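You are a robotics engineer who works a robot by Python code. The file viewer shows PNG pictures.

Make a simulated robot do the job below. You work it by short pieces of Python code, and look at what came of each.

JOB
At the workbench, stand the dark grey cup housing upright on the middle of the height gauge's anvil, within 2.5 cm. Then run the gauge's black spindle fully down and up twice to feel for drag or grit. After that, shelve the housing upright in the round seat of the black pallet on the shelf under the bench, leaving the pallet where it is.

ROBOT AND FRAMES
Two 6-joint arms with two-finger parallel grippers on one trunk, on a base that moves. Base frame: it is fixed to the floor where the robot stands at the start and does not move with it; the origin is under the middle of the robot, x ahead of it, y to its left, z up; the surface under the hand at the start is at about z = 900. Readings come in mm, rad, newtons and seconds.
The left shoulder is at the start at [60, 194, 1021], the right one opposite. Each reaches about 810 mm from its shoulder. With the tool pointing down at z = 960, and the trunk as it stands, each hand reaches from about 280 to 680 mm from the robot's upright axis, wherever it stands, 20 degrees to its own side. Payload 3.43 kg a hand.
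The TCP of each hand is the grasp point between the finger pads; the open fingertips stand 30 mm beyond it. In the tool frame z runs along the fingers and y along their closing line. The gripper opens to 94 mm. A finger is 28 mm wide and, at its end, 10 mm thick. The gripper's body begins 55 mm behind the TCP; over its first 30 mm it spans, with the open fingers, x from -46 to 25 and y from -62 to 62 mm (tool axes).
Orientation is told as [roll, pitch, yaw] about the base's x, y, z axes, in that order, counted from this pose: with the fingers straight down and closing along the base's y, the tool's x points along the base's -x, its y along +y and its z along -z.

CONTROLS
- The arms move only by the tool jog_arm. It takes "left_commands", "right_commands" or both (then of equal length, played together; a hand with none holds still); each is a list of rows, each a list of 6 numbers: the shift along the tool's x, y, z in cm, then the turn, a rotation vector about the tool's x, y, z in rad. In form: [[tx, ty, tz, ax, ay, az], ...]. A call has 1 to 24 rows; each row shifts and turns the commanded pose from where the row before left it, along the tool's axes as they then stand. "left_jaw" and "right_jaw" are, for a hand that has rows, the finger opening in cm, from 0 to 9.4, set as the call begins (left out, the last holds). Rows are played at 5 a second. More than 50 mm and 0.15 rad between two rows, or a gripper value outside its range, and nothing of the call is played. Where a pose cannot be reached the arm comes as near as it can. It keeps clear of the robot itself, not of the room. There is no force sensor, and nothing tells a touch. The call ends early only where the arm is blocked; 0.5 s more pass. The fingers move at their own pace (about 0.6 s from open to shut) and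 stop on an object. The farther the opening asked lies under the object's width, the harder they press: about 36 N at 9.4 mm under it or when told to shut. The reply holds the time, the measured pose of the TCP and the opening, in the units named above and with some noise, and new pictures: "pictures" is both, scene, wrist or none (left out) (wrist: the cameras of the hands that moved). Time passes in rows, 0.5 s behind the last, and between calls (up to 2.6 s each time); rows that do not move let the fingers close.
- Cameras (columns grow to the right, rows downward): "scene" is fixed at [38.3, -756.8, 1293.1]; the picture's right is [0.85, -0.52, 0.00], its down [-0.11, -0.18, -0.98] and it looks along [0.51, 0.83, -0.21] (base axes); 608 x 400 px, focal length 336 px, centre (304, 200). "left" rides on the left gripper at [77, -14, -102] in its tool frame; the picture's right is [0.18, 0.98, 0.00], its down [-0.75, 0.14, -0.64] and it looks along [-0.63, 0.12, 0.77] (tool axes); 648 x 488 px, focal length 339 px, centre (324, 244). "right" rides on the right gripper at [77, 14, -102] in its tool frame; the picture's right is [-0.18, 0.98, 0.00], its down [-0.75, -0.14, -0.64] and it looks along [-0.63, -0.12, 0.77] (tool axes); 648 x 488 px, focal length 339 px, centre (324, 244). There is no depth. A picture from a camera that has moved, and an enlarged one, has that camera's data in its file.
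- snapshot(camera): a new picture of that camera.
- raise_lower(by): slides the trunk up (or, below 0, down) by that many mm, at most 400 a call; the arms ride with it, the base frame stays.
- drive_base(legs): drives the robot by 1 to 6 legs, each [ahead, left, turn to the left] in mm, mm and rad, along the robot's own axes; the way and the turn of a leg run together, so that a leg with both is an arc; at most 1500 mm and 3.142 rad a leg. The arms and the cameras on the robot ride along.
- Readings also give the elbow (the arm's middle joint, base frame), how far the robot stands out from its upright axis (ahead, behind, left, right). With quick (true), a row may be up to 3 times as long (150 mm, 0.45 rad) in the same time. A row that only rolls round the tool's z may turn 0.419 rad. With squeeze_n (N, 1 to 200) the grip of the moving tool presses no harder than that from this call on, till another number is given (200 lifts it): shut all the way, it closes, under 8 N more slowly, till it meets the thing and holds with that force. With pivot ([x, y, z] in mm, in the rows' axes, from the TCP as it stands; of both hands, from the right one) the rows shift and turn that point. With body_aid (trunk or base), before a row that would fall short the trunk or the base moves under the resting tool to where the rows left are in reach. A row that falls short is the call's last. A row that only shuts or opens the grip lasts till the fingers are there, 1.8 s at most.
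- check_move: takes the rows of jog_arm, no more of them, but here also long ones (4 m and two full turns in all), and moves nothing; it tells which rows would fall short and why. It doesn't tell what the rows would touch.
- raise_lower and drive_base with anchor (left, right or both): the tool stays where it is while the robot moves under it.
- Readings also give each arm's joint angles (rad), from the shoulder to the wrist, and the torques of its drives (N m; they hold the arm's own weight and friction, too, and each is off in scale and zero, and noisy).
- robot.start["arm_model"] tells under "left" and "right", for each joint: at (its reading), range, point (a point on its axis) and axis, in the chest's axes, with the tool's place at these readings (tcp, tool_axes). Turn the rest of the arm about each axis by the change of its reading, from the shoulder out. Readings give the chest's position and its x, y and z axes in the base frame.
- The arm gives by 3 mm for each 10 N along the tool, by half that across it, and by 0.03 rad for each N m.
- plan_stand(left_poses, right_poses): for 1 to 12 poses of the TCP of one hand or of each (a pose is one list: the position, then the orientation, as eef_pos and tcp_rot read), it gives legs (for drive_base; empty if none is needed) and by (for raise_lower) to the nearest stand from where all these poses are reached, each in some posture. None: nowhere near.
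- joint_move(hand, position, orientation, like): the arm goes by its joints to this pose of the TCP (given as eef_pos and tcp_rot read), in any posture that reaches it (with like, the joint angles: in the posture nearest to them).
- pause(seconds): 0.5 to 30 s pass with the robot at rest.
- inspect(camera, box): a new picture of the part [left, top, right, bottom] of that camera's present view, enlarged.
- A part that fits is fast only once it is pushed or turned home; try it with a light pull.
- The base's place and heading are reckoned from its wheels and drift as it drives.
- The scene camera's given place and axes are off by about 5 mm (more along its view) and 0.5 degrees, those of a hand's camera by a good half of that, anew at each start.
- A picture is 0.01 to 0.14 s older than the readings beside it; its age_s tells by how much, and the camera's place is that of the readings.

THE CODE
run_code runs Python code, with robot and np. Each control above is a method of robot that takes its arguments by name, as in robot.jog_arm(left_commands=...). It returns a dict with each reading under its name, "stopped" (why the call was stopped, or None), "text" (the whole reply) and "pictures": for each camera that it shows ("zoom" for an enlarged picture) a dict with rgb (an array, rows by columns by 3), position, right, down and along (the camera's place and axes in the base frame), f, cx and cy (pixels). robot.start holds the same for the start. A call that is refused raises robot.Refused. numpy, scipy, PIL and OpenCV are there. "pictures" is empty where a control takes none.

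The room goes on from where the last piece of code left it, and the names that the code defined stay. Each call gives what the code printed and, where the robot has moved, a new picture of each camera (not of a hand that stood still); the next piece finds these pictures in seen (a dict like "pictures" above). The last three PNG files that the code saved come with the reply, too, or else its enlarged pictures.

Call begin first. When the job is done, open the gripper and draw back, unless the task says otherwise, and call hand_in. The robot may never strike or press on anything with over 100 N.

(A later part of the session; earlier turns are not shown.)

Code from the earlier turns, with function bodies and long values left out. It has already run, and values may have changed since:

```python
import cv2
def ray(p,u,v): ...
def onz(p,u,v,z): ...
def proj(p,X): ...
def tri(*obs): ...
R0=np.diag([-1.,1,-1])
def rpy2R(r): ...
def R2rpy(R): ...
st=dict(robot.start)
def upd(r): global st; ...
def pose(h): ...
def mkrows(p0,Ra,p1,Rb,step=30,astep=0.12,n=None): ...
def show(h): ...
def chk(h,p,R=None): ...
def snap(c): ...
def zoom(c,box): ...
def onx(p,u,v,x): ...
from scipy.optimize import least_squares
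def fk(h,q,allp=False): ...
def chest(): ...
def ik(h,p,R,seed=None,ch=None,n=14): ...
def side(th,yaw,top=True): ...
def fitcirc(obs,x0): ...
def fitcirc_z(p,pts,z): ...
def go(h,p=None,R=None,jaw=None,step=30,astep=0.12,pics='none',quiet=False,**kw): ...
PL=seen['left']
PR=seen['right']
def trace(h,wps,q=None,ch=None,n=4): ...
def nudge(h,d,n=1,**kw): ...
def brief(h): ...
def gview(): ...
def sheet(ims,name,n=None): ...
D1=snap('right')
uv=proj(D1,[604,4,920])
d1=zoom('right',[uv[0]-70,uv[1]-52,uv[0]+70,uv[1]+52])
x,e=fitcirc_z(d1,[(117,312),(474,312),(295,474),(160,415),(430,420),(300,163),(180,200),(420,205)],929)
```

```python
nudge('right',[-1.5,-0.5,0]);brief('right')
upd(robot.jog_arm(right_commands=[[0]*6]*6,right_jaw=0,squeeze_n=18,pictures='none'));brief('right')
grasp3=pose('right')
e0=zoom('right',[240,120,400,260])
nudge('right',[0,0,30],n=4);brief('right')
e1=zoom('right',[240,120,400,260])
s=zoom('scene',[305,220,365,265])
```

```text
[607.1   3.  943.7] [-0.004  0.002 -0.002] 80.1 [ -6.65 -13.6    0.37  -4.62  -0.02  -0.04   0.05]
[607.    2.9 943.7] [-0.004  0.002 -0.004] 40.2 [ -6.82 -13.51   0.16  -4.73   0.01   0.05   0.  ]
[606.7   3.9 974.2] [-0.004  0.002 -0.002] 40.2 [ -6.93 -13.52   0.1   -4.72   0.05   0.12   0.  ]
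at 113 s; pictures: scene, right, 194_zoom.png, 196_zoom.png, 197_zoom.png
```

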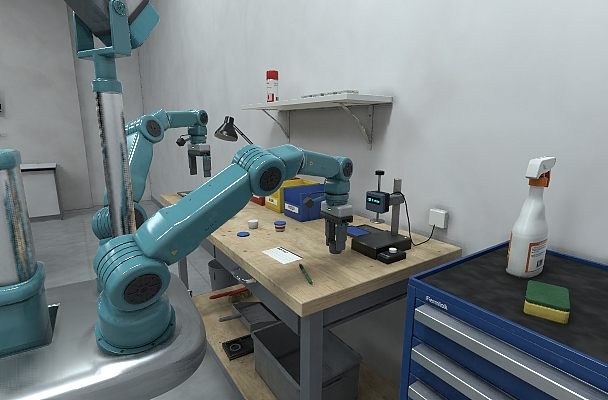

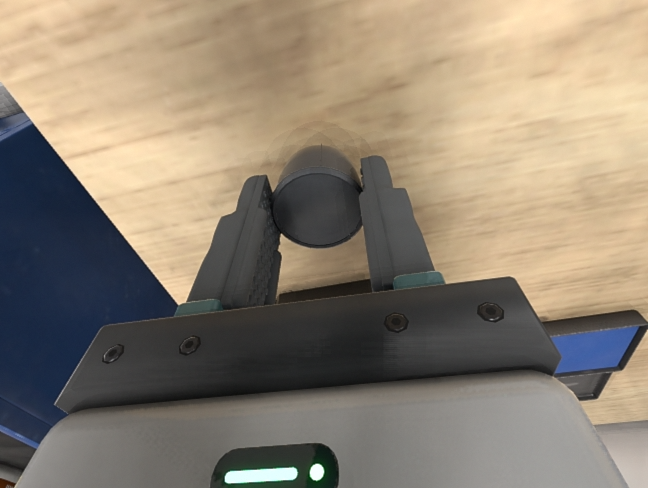

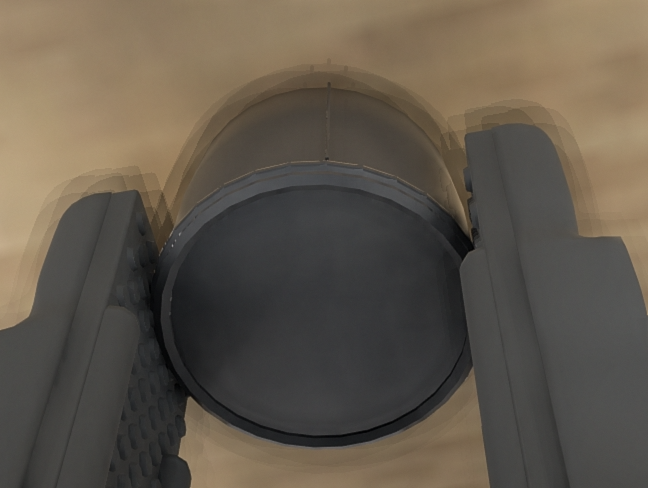

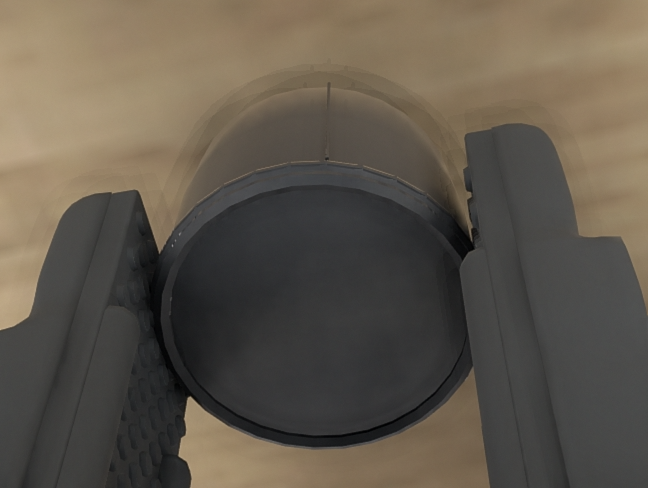

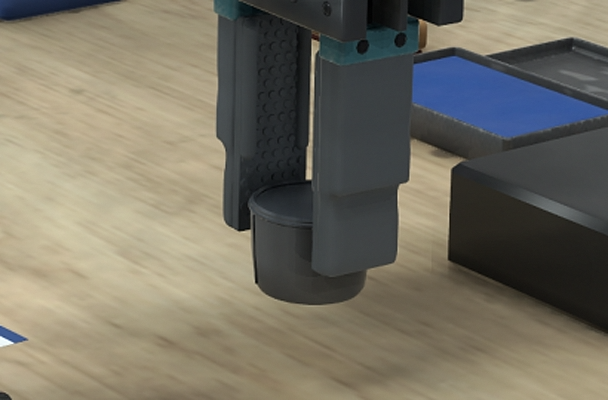

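```python
xb,e=fitcirc_z(e0,[(328,88),(270,96),(385,101),(225,125),(425,133),(200,162),(448,170)],900);print(xb,e)
xt,e=fitcirc_z(e0,[(160,310),(320,446),(200,402),(430,412),(325,167),(215,207),(420,200)],930);print(xt,e)
offb=grasp3[1].T@(np.array([xb[0],xb[1],900])-grasp3[0]);offt=grasp3[1].T@(np.array([xt[0],xt[1],930])-grasp3[0]);print(offb,offt)
r=go('right',[440,-40,1010],R0,step=25)
_=chk('left',[240,560,1100],[0,0,0.7])
r=go('left',[240,560,1100],[0,0,0.7],step=30)
r=upd(robot.drive_base(legs=[[-230,0,0],[0,640,0]]));print(r['text'])
```

```text
[610.022  -1.21   18.442] 0.10086457330357135
[608.058  -0.451  19.819] 0.5291725439922779
[-3.125 -3.923 43.71 ] [-1.098 -3.292 13.711]
right pos [ 442.5  -39.7 1009.8] rpy [ 0.003  0.003 -0.005] w 40.2 q [-0.255  0.309  0.     1.831 -0.374  1.122  0.443] tau [-4.8  -7.06  0.32 -4.75  0.13  0.12  0.03] elbow [193.7, -141.5, 1307.2] chest [7.3, 118.9, 1022.4]
every row is in reach
left pos [ 241.6  556.3 1101. ] rpy [ 0.    -0.003  0.697] w 94.1 q [ 0.644 -0.314  0.     1.874 -0.283  1.368  0.08 ] tau [-1.26 -6.12  0.42 -7.18  0.05  0.2  -0.17] elbow [14.1, 386.9, 1331.4] chest [7.1, 119.2, 1022.4]
clock: 128.5
left_eef_pos: [23.6, 1176.0, 1101.3]
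left_tcp_rot: [-0.003, -0.003, 0.683]
left_gripper_width: 94.1
left_joint angles: [0.641, -0.311, 0.0, 1.871, -0.283, 1.372, 0.08]
left_joint torques: [-1.42, -6.71, -0.07, -6.72, 0.02, 0.03, -0.1]
left_elbow: [-202.6, 1004.3, 1330.9]
right_eef_pos: [215.4, 575.6, 1010.2]
right_tcp_rot: [0.006, -0.003, -0.018]
right_gripper_width: 40.2
right_joint angles: [-0.251, 0.307, 0.0, 1.834, -0.372, 1.115, 0.44]
right_joint torques: [-4.26, -7.57, 0.15, -4.48, -0.08, 0.05, 0.04]
right_elbow: [-34.8, 473.6, 1306.8]
trunk travel left (down, up): [-450.0, 140.0]
robot x, y, heading: [-218.2, 740.4, -0.012]
stands out: [482.0, 316.0, 495.0, 355.0]
chest position: [-216.3, 740.3, 1020.9]
chest axes: [[0.9999, -0.0125, 0.0004], [0.0125, 0.9999, -0.0005], [-0.0004, 0.0005, 1.0]]
at 128 s; pictures: scene, right, left
```

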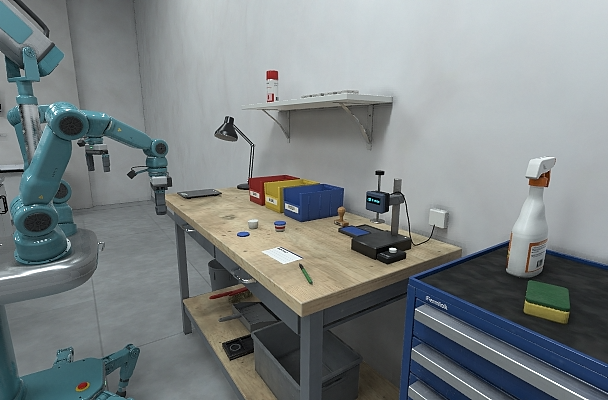

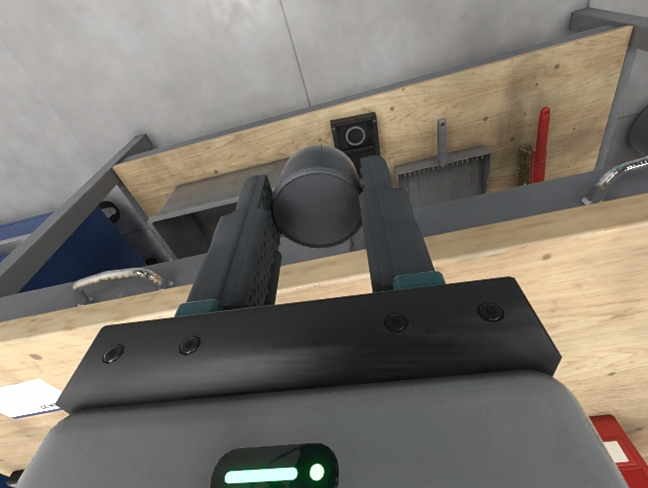

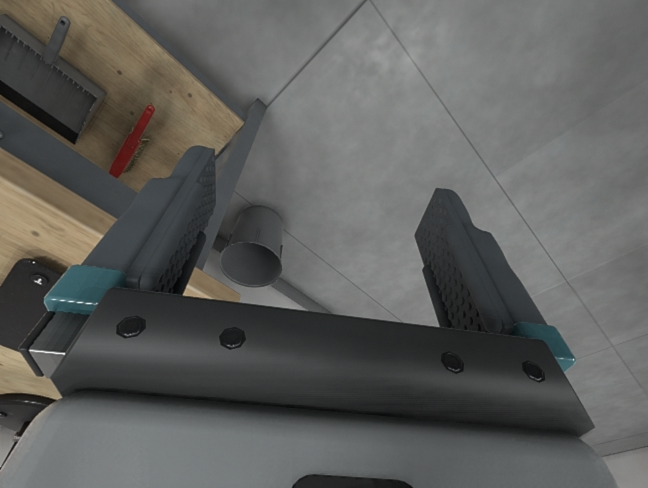

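```python
P0=seen['right'];p0z=zoom('right',[315,100,405,170])
r=upd(robot.raise_lower(by=-230));print(st['chest position'],r['stopped'])
r=upd(robot.raise_lower(by=-215));print(r['text'])
P1=snap('right')
```

```text
[-216.7, 740.7, 793.4] None
clock: 135.2
left_eef_pos: [23.0, 1174.7, 658.4]
left_tcp_rot: [-0.003, -0.003, 0.683]
left_gripper_width: 94.1
left_joint angles: [0.642, -0.309, 0.0, 1.874, -0.283, 1.368, 0.08]
left_joint torques: [-1.31, -6.17, 0.18, -6.04, -0.03, -0.03, -0.07]
left_elbow: [-201.8, 1005.6, 883.4]
right_eef_pos: [216.9, 574.8, 564.4]
right_tcp_rot: [0.006, -0.003, -0.018]
right_gripper_width: 40.2
right_joint angles: [-0.25, 0.309, 0.0, 1.836, -0.374, 1.112, 0.44]
right_joint torques: [-3.95, -7.21, 0.3, -4.24, -0.05, -0.01, 0.01]
right_elbow: [-32.9, 474.0, 863.8]
trunk travel left (down, up): [-5.0, 585.0]
robot x, y, heading: [-218.2, 740.4, -0.012]
stands out: [483.0, 316.0, 494.0, 355.0]
chest position: [-215.3, 742.0, 578.2]
chest axes: [[0.9999, -0.0125, -0.0001], [0.0125, 0.9999, 0.0], [0.0001, 0.0, 1.0]]
at 135 s; pictures: scene, right, left, 204_zoom.png
```

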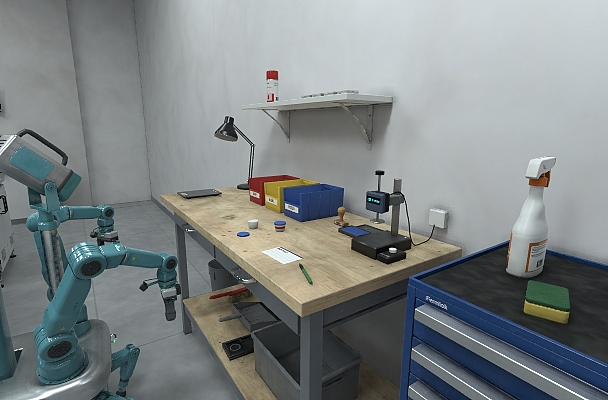

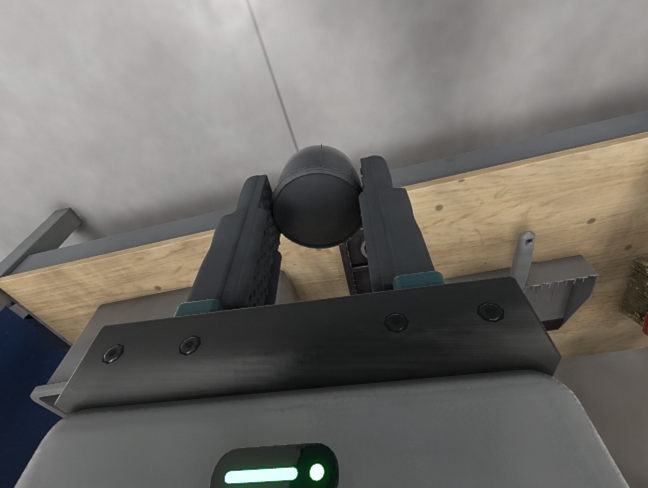

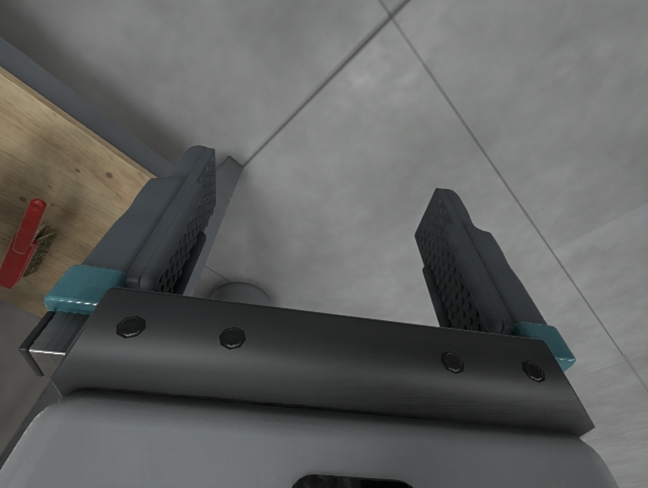

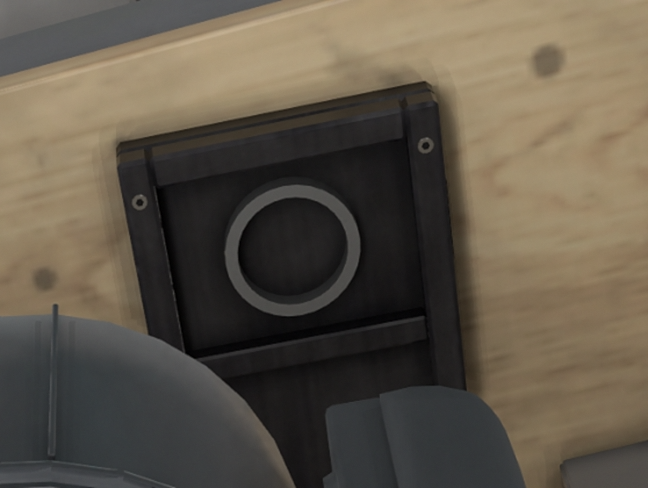

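```python
print('ring',onz(p0z,293,250,272))
print('tote',tri((PL,189,68),(PR,379,250)), onz(PL,189,68,450),onz(PL,185,125,450))
trace('right',[([300,605,420],R0)],n=3)
r=go('right',[300,605,420],R0,step=25)
r=upd(robot.drive_base(legs=[[120,0,0]]));print(r['text'])
```

```text
ring [493.102 606.559 272.   ]
tote (array([509.399, 472.453, 362.714]), [26.2, 26.2]) [449.176 493.252 450.   ] [573.446 513.805 450.   ]
[244.6   584.867 516.267] [-0.218  0.454  0.     1.802 -0.405  1.     0.457]
[272.3   594.933 468.133] [-0.19   0.607  0.     1.733 -0.436  0.917  0.471]
[300. 605. 420.] [-0.165  0.768  0.     1.627 -0.462  0.862  0.477]
right pos [300.  602.8 417.8] rpy [0.001 0.003 0.004] w 40.2 q [-0.164  0.771  0.     1.623 -0.459  0.864  0.473] tau [ -5.58 -11.81   0.39  -3.6   -0.07   0.01   0.01] elbow [85.7, 509.5, 782.2] chest [-215.5, 741.9, 578.1]
clock: 139.8
left_eef_pos: [141.6, 1174.0, 656.7]
left_tcp_rot: [-0.002, -0.001, 0.685]
left_gripper_width: 94.1
left_joint angles: [0.644, -0.309, 0.0, 1.874, -0.283, 1.367, 0.079]
left_joint torques: [-1.2, -6.56, 0.54, -6.35, -0.03, 0.03, -0.02]
left_elbow: [-86.5, 1005.3, 883.7]
right_eef_pos: [417.3, 603.3, 419.4]
right_tcp_rot: [0.002, 0.001, 0.003]
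right_gripper_width: 40.2
right_joint angles: [-0.162, 0.77, 0.0, 1.625, -0.461, 0.86, 0.473]
right_joint torques: [-6.07, -11.7, 0.05, -4.14, 0.0, 0.01, 0.04]
right_elbow: [203.5, 508.5, 783.1]
trunk travel left (down, up): [-7.0, 583.0]
robot x, y, heading: [-97.3, 737.0, -0.009]
stands out: [571.0, 307.0, 494.0, 356.0]
chest position: [-98.6, 739.7, 578.8]
chest axes: [[0.9999, -0.0107, 0.0001], [0.0107, 0.9999, 0.0], [-0.0001, 0.0, 1.0]]
at 140 s; pictures: scene, right, left
```

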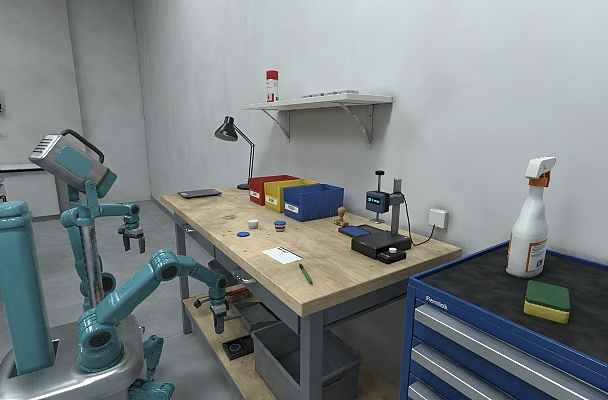

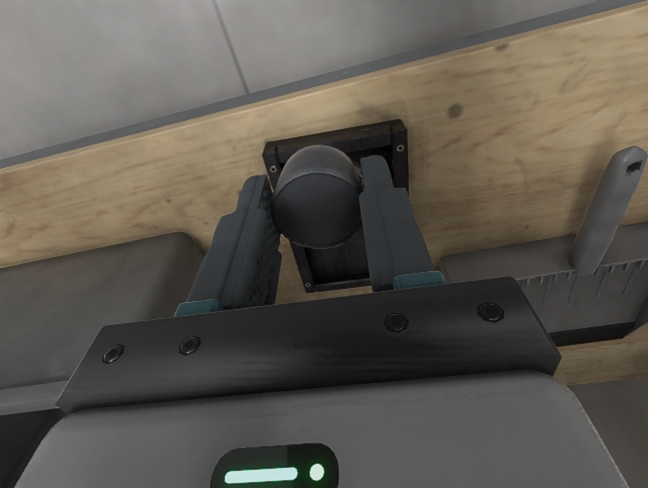

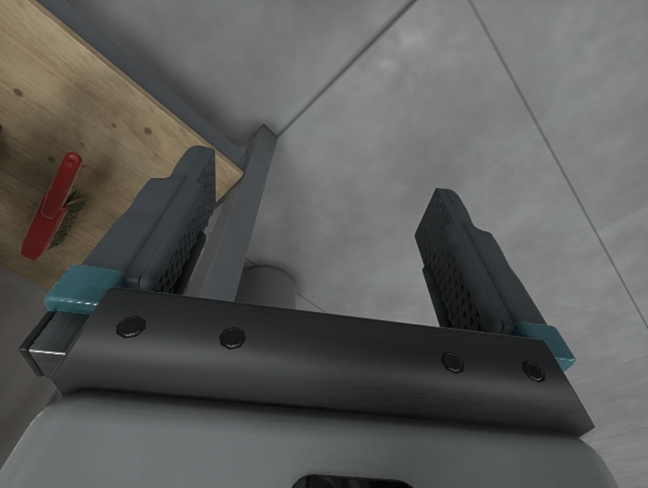

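```python
Q0=seen['right'];q0=zoom('right',[240,100,440,310])
r=go('right',[497,607,415],R0,step=20)
Q1=snap('right');uv=proj(Q1,[493,607,270]);q1z=zoom('right',[uv[0]-100,max(0,uv[1]-75),uv[0]+100,max(0,uv[1]-75)+150])
r=go('right',[505,607,365],R0,step=15)
Q2=snap('right');uv=proj(Q2,[493,607,270]);q2z=zoom('right',[uv[0]-110,max(0,uv[1]-82),uv[0]+110,max(0,uv[1]-82)+165])
```

```text
right pos [496.8 606.3 413.9] rpy [0.002 0.001 0.003] w 40.2 q [-0.143  1.004  0.     1.154 -0.394  1.072  0.335] tau [ -7.16 -13.77   0.23  -4.17  -0.09  -0.01   0.06] elbow [244.4, 532.5, 725.7] chest [-98.6, 739.7, 578.8]
right pos [506.8 605.9 365.1] rpy [-0.002 -0.004 -0.006] w 40.2 q [-0.113  1.115  0.     1.096 -0.419  1.009  0.347] tau [ -6.81 -14.22   0.    -3.99  -0.1   -0.02  -0.01] elbow [261.4, 535.6, 691.4] chest [-98.5, 739.7, 578.8]
at 142 s; pictures: scene, right, 212_zoom.png, 215_zoom.png, 218_zoom.png
```

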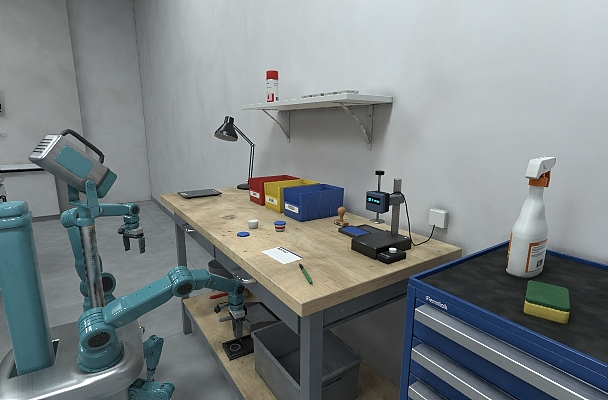

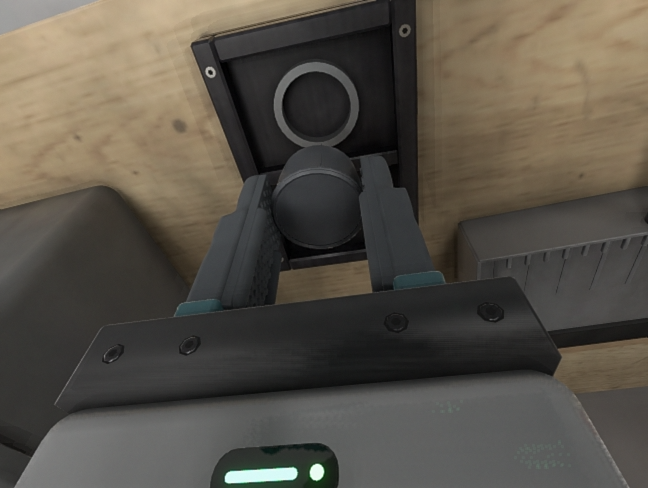

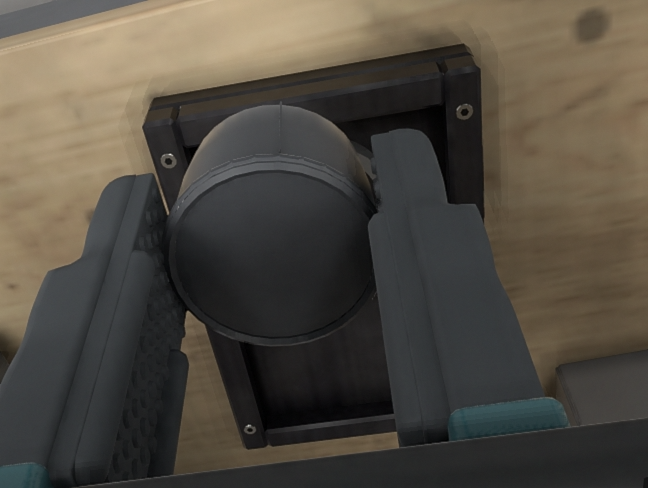

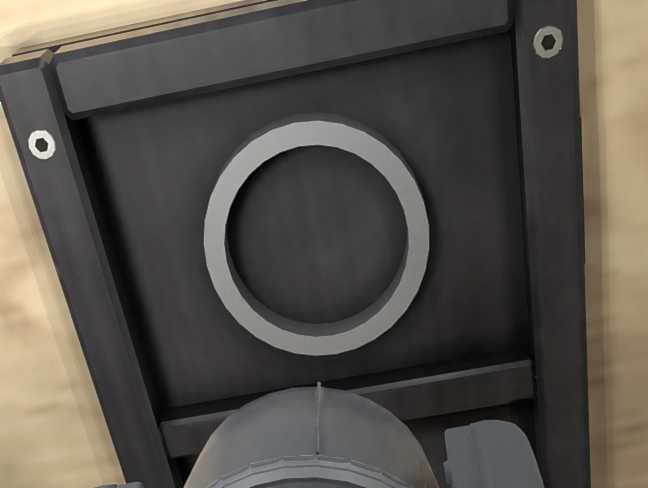

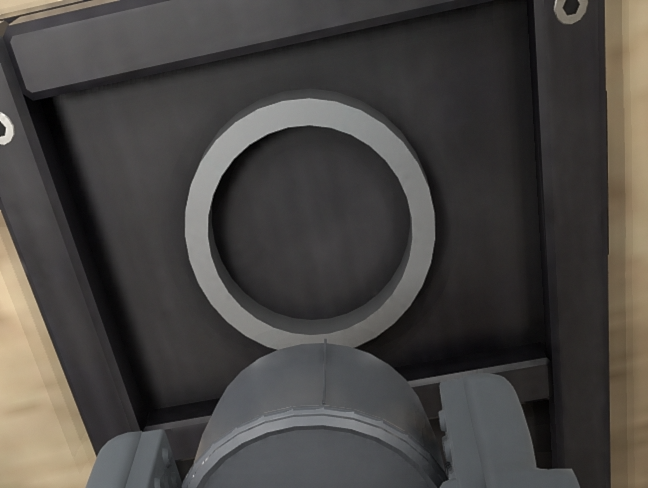

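```python
print('screw R',tri((q0,168,161),(q1z,41,145),(Q2,210,72)))
print('screw L',tri((q0,464,111),(q1z,548,41),(q2z,570,6)))
def edgepts(p,c,rad,z,sign,angs,w=1.8):
    g=cv2.GaussianBlur(p['rgb'].astype(np.float32).mean(2),(0,0),1.0);out=[]
    from scipy.ndimage import map_coordinates
    for a in np.radians(angs):
        rs=np.linspace(rad-w,rad+w,73)
        uv=np.array([proj(p,[c[0]+r*np.cos(a),c[1]+r*np.sin(a),z]) for r in rs])
        if uv.min()<2 or uv[:,0].max()>645 or uv[:,1].max()>485: continue
        v=map_coordinates(g,[uv[:,1]-0.5,uv[:,0]-0.5],order=1);d=np.gradient(v)*sign
        out.append(tuple(uv[np.argmax(d)]))
    return out
o1=[(204,240),(429,235),(316,121),(318,355),(240,152),(398,160),(238,320),(398,316)]
o2=[(185,228),(436,222),(310,98),(222,133),(400,137),(222,318),(400,318)]
x,e=fitcirc([(q1z,o1),(q2z,o2)],[493,607,272,25]);print('outer',x,e)
i1=[(226,240),(408,232),(316,145),(318,336)];i2=[(208,226),(413,222),(310,125),(312,334)]
print('inner',fitcirc([(q1z,i1),(q2z,i2)],[493,607,272,20]))
for z in (266,269,272,275): print(z,fitcirc_z(q1z,o1,z)[0],fitcirc_z(q2z,o2,z)[0],fitcirc_z(q2z,i2,z)[0])
print('far wall top/bottom',onz(q2z,312,334,x[2]),[onz(q2z,312,319,x[2]-h) for h in (4,6,8,10)])
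```

```text
screw R (array([462.543, 553.439, 269.593]), [0.4, 0.8, 0.7])
screw L (array([463.096, 655.739, 268.925]), [0.1, 0.9, 1.0])
outer [494.567 604.302 261.585  24.968] 0.9215302609875131
inner (array([497.495, 603.774, 251.899,  21.216]), np.float64(0.8557825726036761))
266 [493.878 604.919  24.402] [492.314 604.374  24.437] [492.188 604.473  19.89 ]
269 [492.974 605.107  24.108] [491.338 604.631  24.067] [491.214 604.729  19.589]
272 [492.069 605.295  23.813] [490.363 604.889  23.698] [490.241 604.985  19.288]
275 [491.165 605.483  23.519] [489.387 605.146  23.328] [489.267 605.241  18.987]
far wall top/bottom [513.537 600.241 261.585] [array([511.943, 600.501, 257.585]), array([512.757, 600.299, 255.585]), array([513.571, 600.097, 253.585]), array([514.385, 599.895, 251.585])]
at 142 s; pictures: none, as the robot has not moved
```

```python
r=go('right',[492,608,330],R0,step=12)
U1=snap('right');u1=zoom('right',[240,80,400,200])
r=go('right',[492,608,312],R0,step=8)
U2=snap('right');u2=zoom('right',[240,100,400,220])
s=zoom('scene',[210,322,270,367])
```

```text
right pos [493.3 609.9 329.7] rpy [0.002 0.002 0.001] w 40.2 q [-0.098  1.14   0.     1.18  -0.445  0.909  0.375] tau [ -7.86 -14.45   0.24  -3.84  -0.08   0.     0.06] elbow [263.1, 534.5, 684.6] chest [-98.5, 739.7, 578.8]
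right pos [490.6 608.2 312.3] rpy [0.002 0.002 0.001] w 40.2 q [-0.084  1.168  0.     1.183 -0.459  0.874  0.382] tau [ -7.1  -13.58   0.27  -4.1    0.03   0.07   0.05] elbow [265.8, 531.2, 672.8] chest [-98.5, 739.7, 578.8]
at 145 s; pictures: scene, right, 222_zoom.png, 225_zoom.png, 226_zoom.png
```

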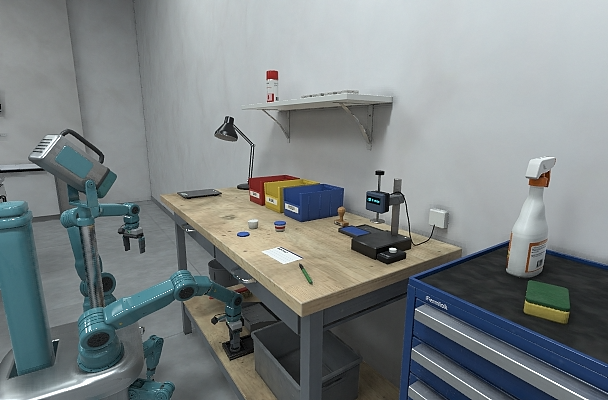

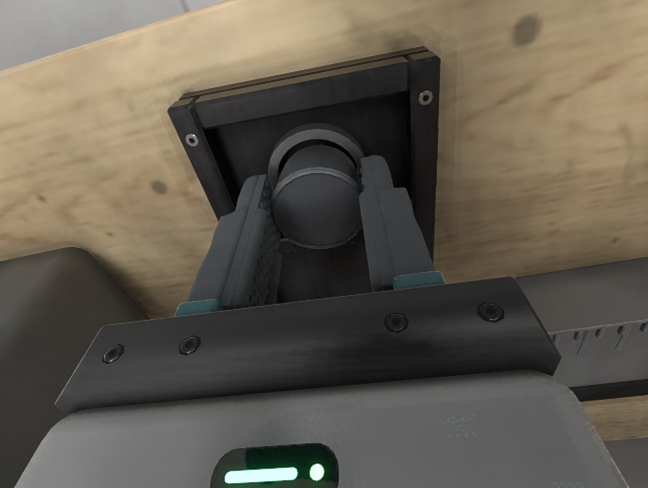

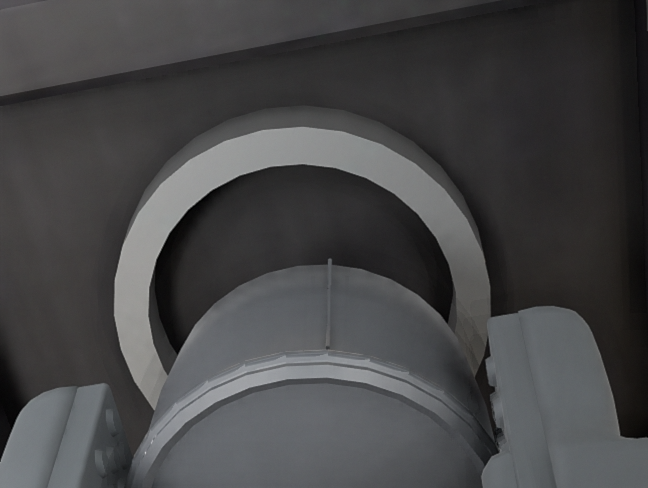

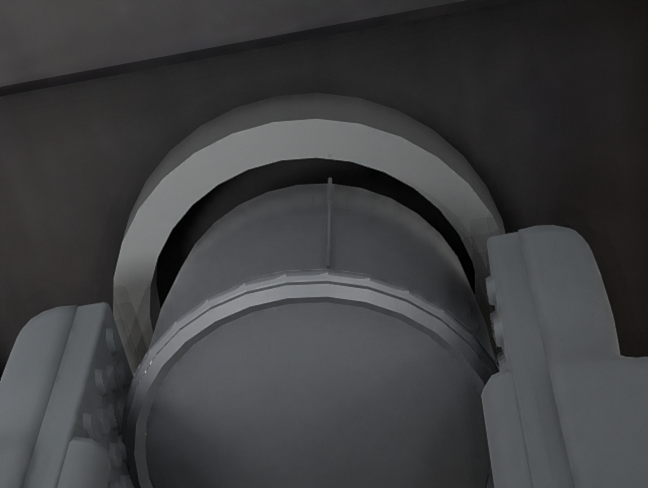

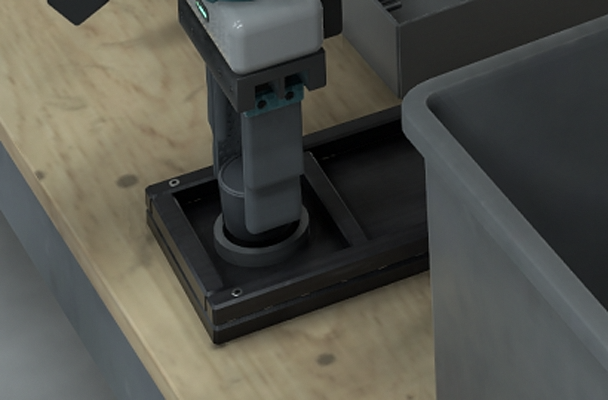

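```python
oo1=[(114,290),(122,245),(150,196),(210,146),(300,127),(390,145),(450,196),(484,262),(122,350),(150,405)]
oo2=[(113,283),(125,235),(165,177),(230,134),(315,118),(400,137),(470,186),(498,230),(122,350)]
ii2=[(157,262),(180,214),(250,167),(315,157),(380,170),(445,210),(472,258)]
print(fitcirc([(q1z,o1),(q2z,o2),(u1,oo1),(u2,oo2)],[493,607,262,25]))
for z in (260,262,264): print(z,fitcirc_z(u1,oo1,z)[0],fitcirc_z(u2,oo2,z)[0],fitcirc_z(u2,ii2,z)[0])
cb=[(328,184),(270,193),(385,196),(225,216),(425,220),(196,245),(450,250)]
zb_=st['right_eef_pos'][2]-43.7
print('cup base',zb_,fitcirc_z(u2,cb,zb_))
def fitc_r(p,pts,z,r):
    X=np.array([onz(p,u,v,z)[:2] for u,v in pts])
    o=least_squares(lambda x:np.hypot(X[:,0]-x[0],X[:,1]-x[1])-r,X.mean(0)+[12,0]);return o.x,np.abs(o.fun).max()
print(fitc_r(u2,cb,zb_,18.1),fitc_r(u2,oo2,262,25),fitc_r(u2,ii2,262,20.3))
```

```text
(array([494.08 , 604.187, 262.885,  24.828]), np.float64(1.040533674691254))
260 [495.174 604.02   25.251] [495.124 603.184  24.83 ] [495.303 603.339  20.599]
262 [494.239 604.25   24.957] [494.051 603.426  24.503] [494.228 603.579  20.329]
264 [493.304 604.481  24.663] [492.979 603.668  24.177] [493.153 603.819  20.058]
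cup base 268.6 (array([492.023, 604.976,  17.494]), np.float64(0.09420362343413302))
(array([492.74 , 604.829]), np.float64(0.2651399561458483)) (array([494.696, 603.514]), np.float64(0.45321977262047497)) (array([494.193, 603.585]), np.float64(0.2374523951251497))
at 145 s; pictures: none, as the robot has not moved
```

```python
nudge('right',[1.2,-1.2,-4],n=2);brief('right')
u3=zoom('right',[240,100,400,220])
s=zoom('scene',[210,322,270,367])
```

```text
[493.1 607.4 307.7] [0.002 0.002 0.003] 40.2 [ -6.92 -14.14   0.23  -3.93  -0.02   0.04   0.02]
at 146 s; pictures: scene, right, 229_zoom.png, 230_zoom.png
```

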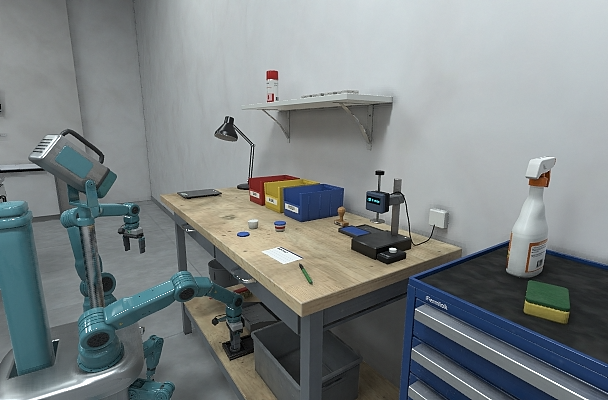

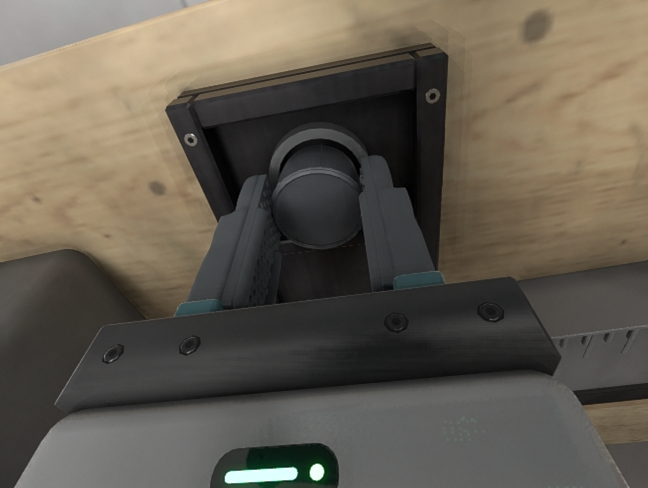

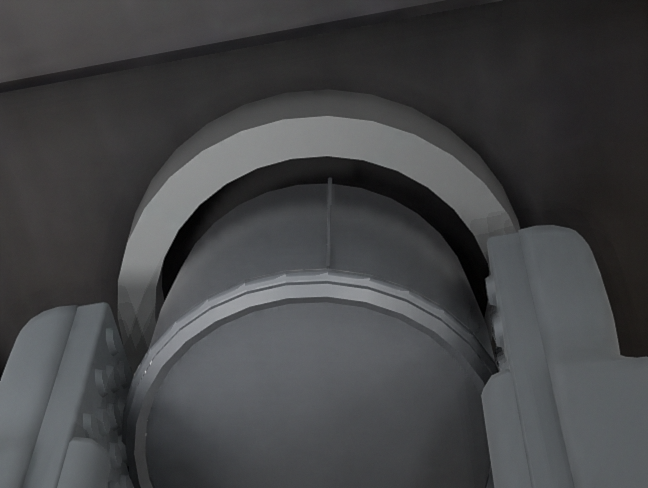

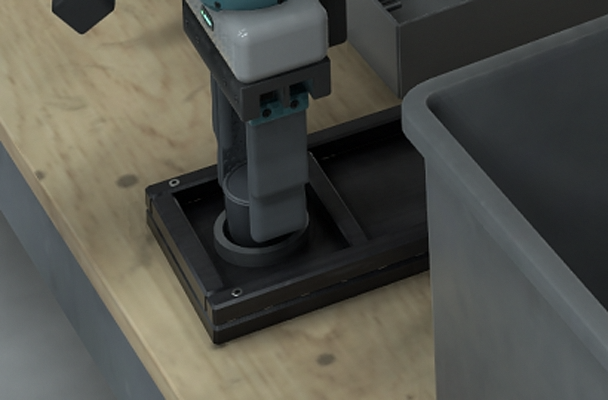

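```python
ims=[]
for d in ([-0.4,0,-3],[0,0,-2],[0,0,-2],[0,0,-2],[0,0,-2],[0,0,-2]):
    nudge('right',d);brief('right');ims.append(zoom('right',[240,100,400,220])['rgb'])
    if st['right_joint torques'][1]>-12.0: break
sheet([cv2.resize(i,(432,325)) for i in ims],'s6.png',3)
s=zoom('scene',[210,322,270,367])
```

```text
[491.8 606.5 304.4] [0.002 0.002 0.003] 40.2 [ -6.73 -13.8    0.1   -4.19   0.05   0.07  -0.03]
[490.8 607.6 303. ] [0.002 0.002 0.003] 40.2 [ -7.23 -14.25   0.18  -3.93  -0.1    0.06   0.08]
[491.7 607.4 302.8] [0.002 0.002 0.001] 40.2 [ -5.99 -12.6    0.27  -3.68  -0.08  -0.07   0.  ]
[491.7 607.5 302.7] [0.    0.    0.003] 40.2 [ -5.51 -10.94  -0.07  -3.35  -0.19  -0.32   0.08]
at 147 s; pictures: scene, right, s6.png
```

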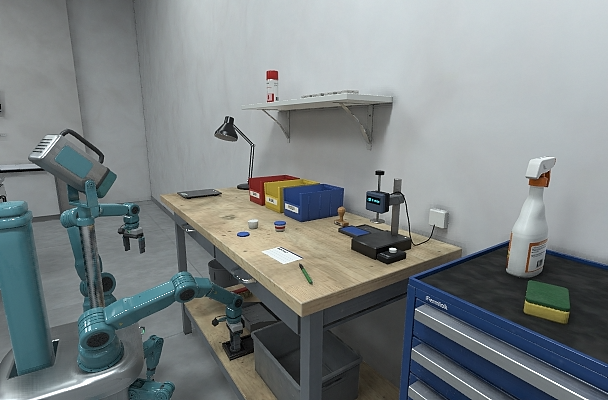

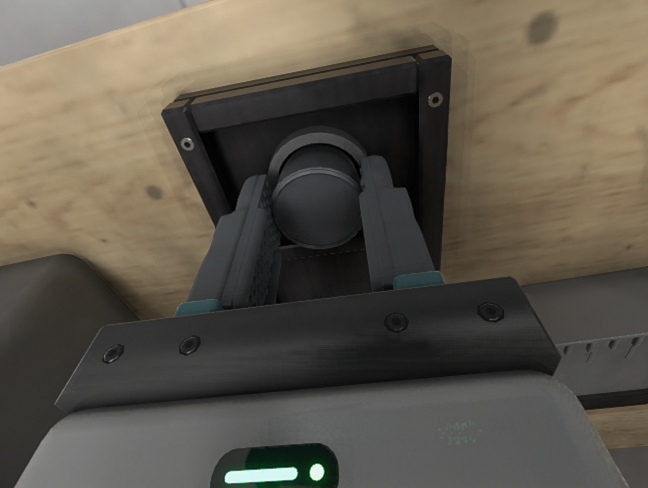

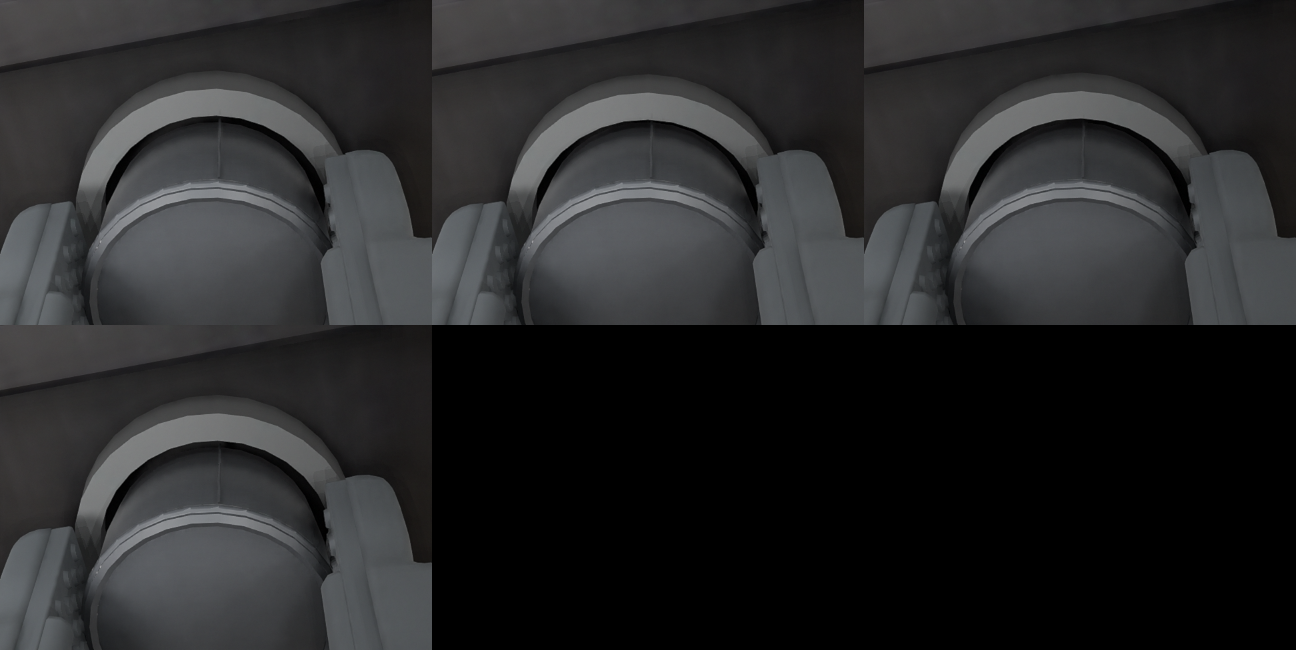

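```python
nudge('right',[0,0,3]);brief('right')
upd(robot.jog_arm(right_commands=[[0]*6]*4,right_jaw=5.4,pictures='none'));brief('right')
nudge('right',[0,0,35],n=5);brief('right')
upd(robot.jog_arm(right_commands=[[0]*6]*3,right_jaw=9.0,pictures='none'))
V1=snap('right');v1z=zoom('right',[240,90,400,220])
r=go('right',[430,606,350],R0,step=15)
V2=snap('right');uv=proj(V2,[494,604,272]);v2z=zoom('right',[uv[0]-70,uv[1]-52,uv[0]+70,uv[1]+52])
s=zoom('scene',[210,322,270,367])
```

```text
[491.5 607.  302.8] [0.002 0.    0.003] 40.2 [ -5.79 -12.84   0.02  -3.64  -0.18   0.08   0.05]
[491.2 605.8 302.4] [0.002 0.    0.003] 53.9 [ -7.12 -14.09   0.32  -3.89  -0.01   0.07   0.03]
[491.5 605.2 336.5] [ 0.001 -0.003  0.003] 53.9 [ -7.38 -13.66   0.3   -3.91   0.1    0.09  -0.01]
right pos [430.2 607.2 350.4] rpy [-0.001 -0.002 -0.007] w 90.0 q [-0.119  0.932  0.     1.576 -0.527  0.747  0.524] tau [ -6.88 -12.69   0.18  -3.97   0.08   0.09  -0.06] elbow [234.6, 517.5, 741.3] chest [-98.4, 739.7, 578.8]
at 153 s; pictures: scene, right, 247_zoom.png, 250_zoom.png, 251_zoom.png
```

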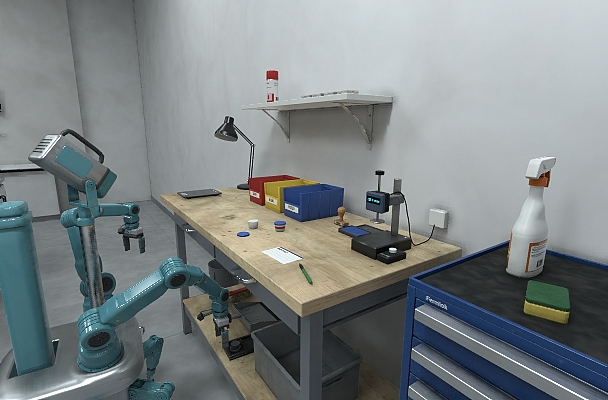

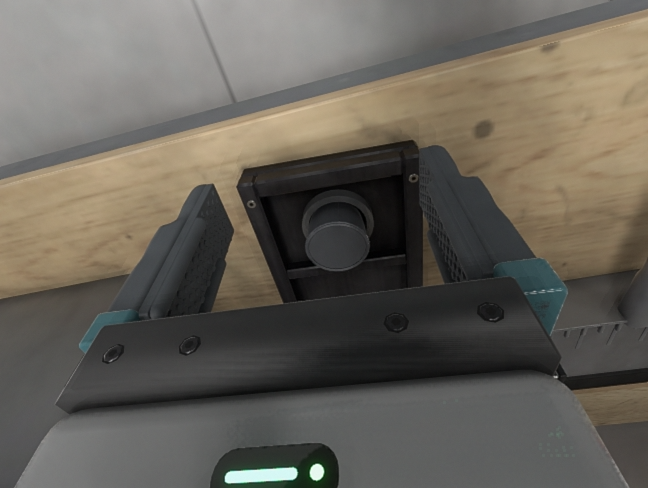

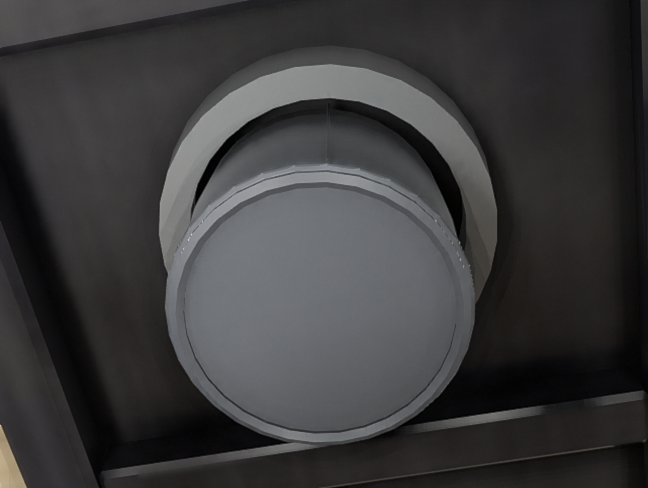

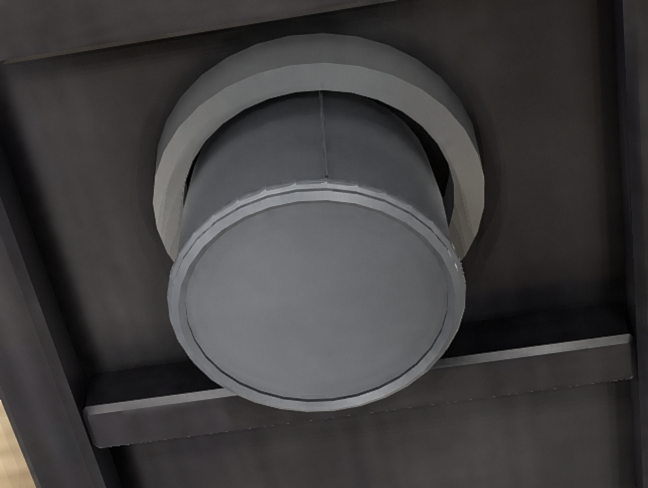

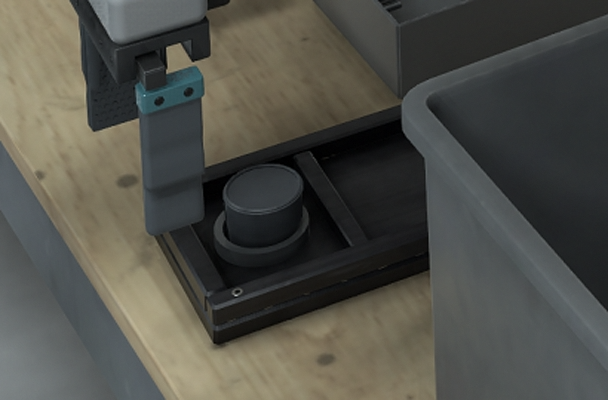

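```python
rim=fitcirc([(v1z,[(165,300),(475,298),(320,444),(205,402),(435,402),(325,171),(215,210),(430,208)]),(v2z,[(167,295),(466,292),(320,411),(205,372),(430,372),(320,190),(210,228),(425,224)])],[494,604,288,20]);print('rim',rim)
ring=fitcirc([(v1z,[(160,225),(497,215),(330,64),(215,108),(445,105)]),(v2z,[(154,205),(484,185),(325,62),(205,105),(440,103)])],[494,604,264,25]);print('ring',ring)
print('ring foot',[fitc_r(v2z,[(325,33),(230,57),(420,62),(180,105),(462,105)],ring[0][2]-h,ring[0][3])[0] for h in (4,6,8,10)])
r=go('right',[400,606,420],R0,step=20)
r=upd(robot.drive_base(legs=[[-170,0,0]]));print(st['robot x, y, heading'],st['stands out'],st['right_eef_pos'])
f1_=zoom('scene',[210,322,270,367]);f2_=zoom('scene',[200,150,460,310])
```

```text
rim (array([495.604, 602.31 , 283.146,  20.825]), np.float64(0.6683347671061775))
ring (array([494.133, 603.597, 261.204,  24.937]), np.float64(0.45885372613868824))
ring foot [array([491.947, 603.654]), array([493.078, 603.537]), array([494.209, 603.42 ]), array([495.338, 603.303])]
right pos [399.4 605.9 420. ] rpy [-0.001 -0.003  0.002] w 90.0 q [-0.18   0.726  0.     1.719 -0.483  0.819  0.518] tau [ -5.64 -10.67   0.34  -3.92   0.11   0.13  -0.05] elbow [195.7, 507.0, 794.3] chest [-98.3, 739.7, 578.8]
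[-259.9, 739.5, -0.013] [553.0, 308.0, 495.0, 355.0] [237.1, 609.3, 420.6]
at 158 s; pictures: scene, right, left, 255_zoom.png, 256_zoom.png
```

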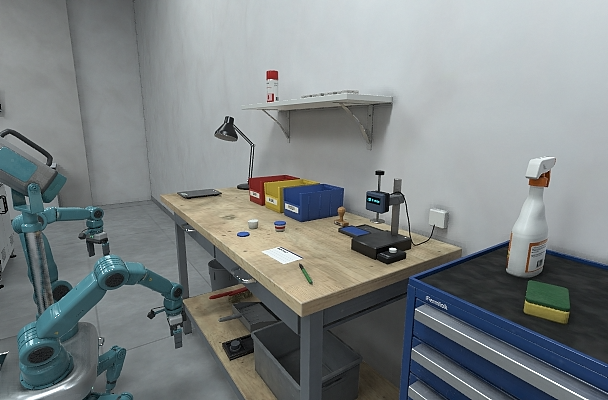

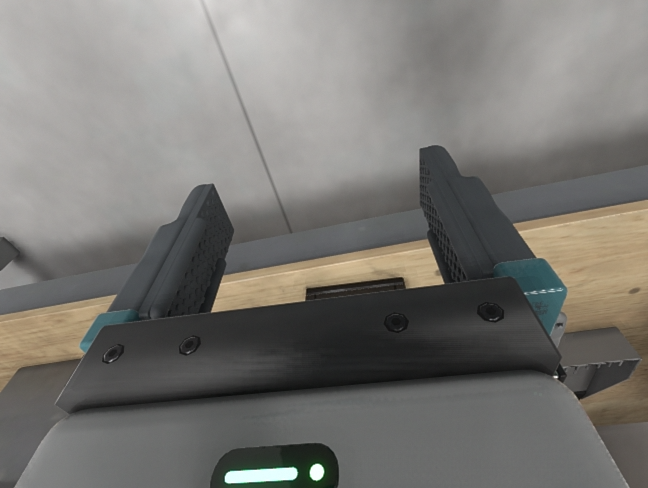

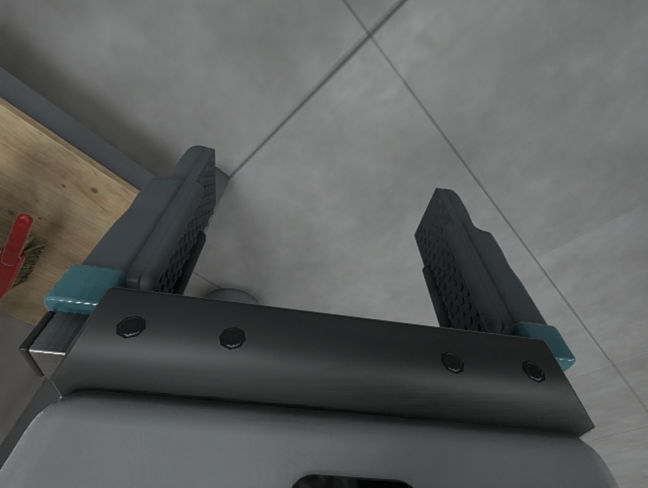

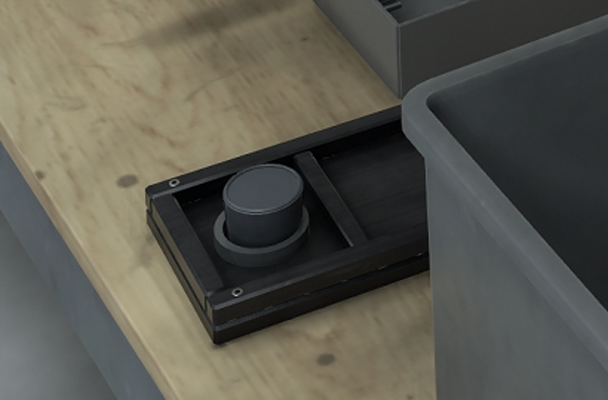

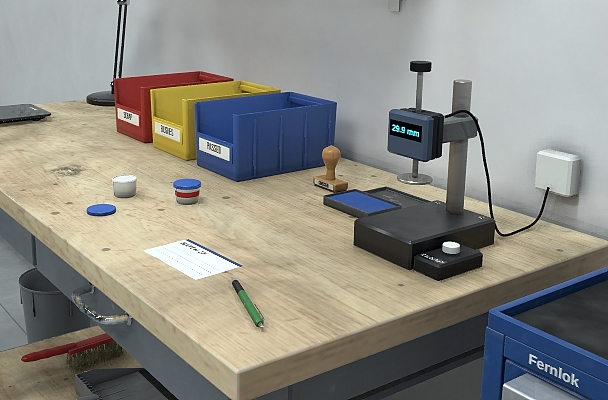

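Request:
hand_in()

```text
Handed in.
```

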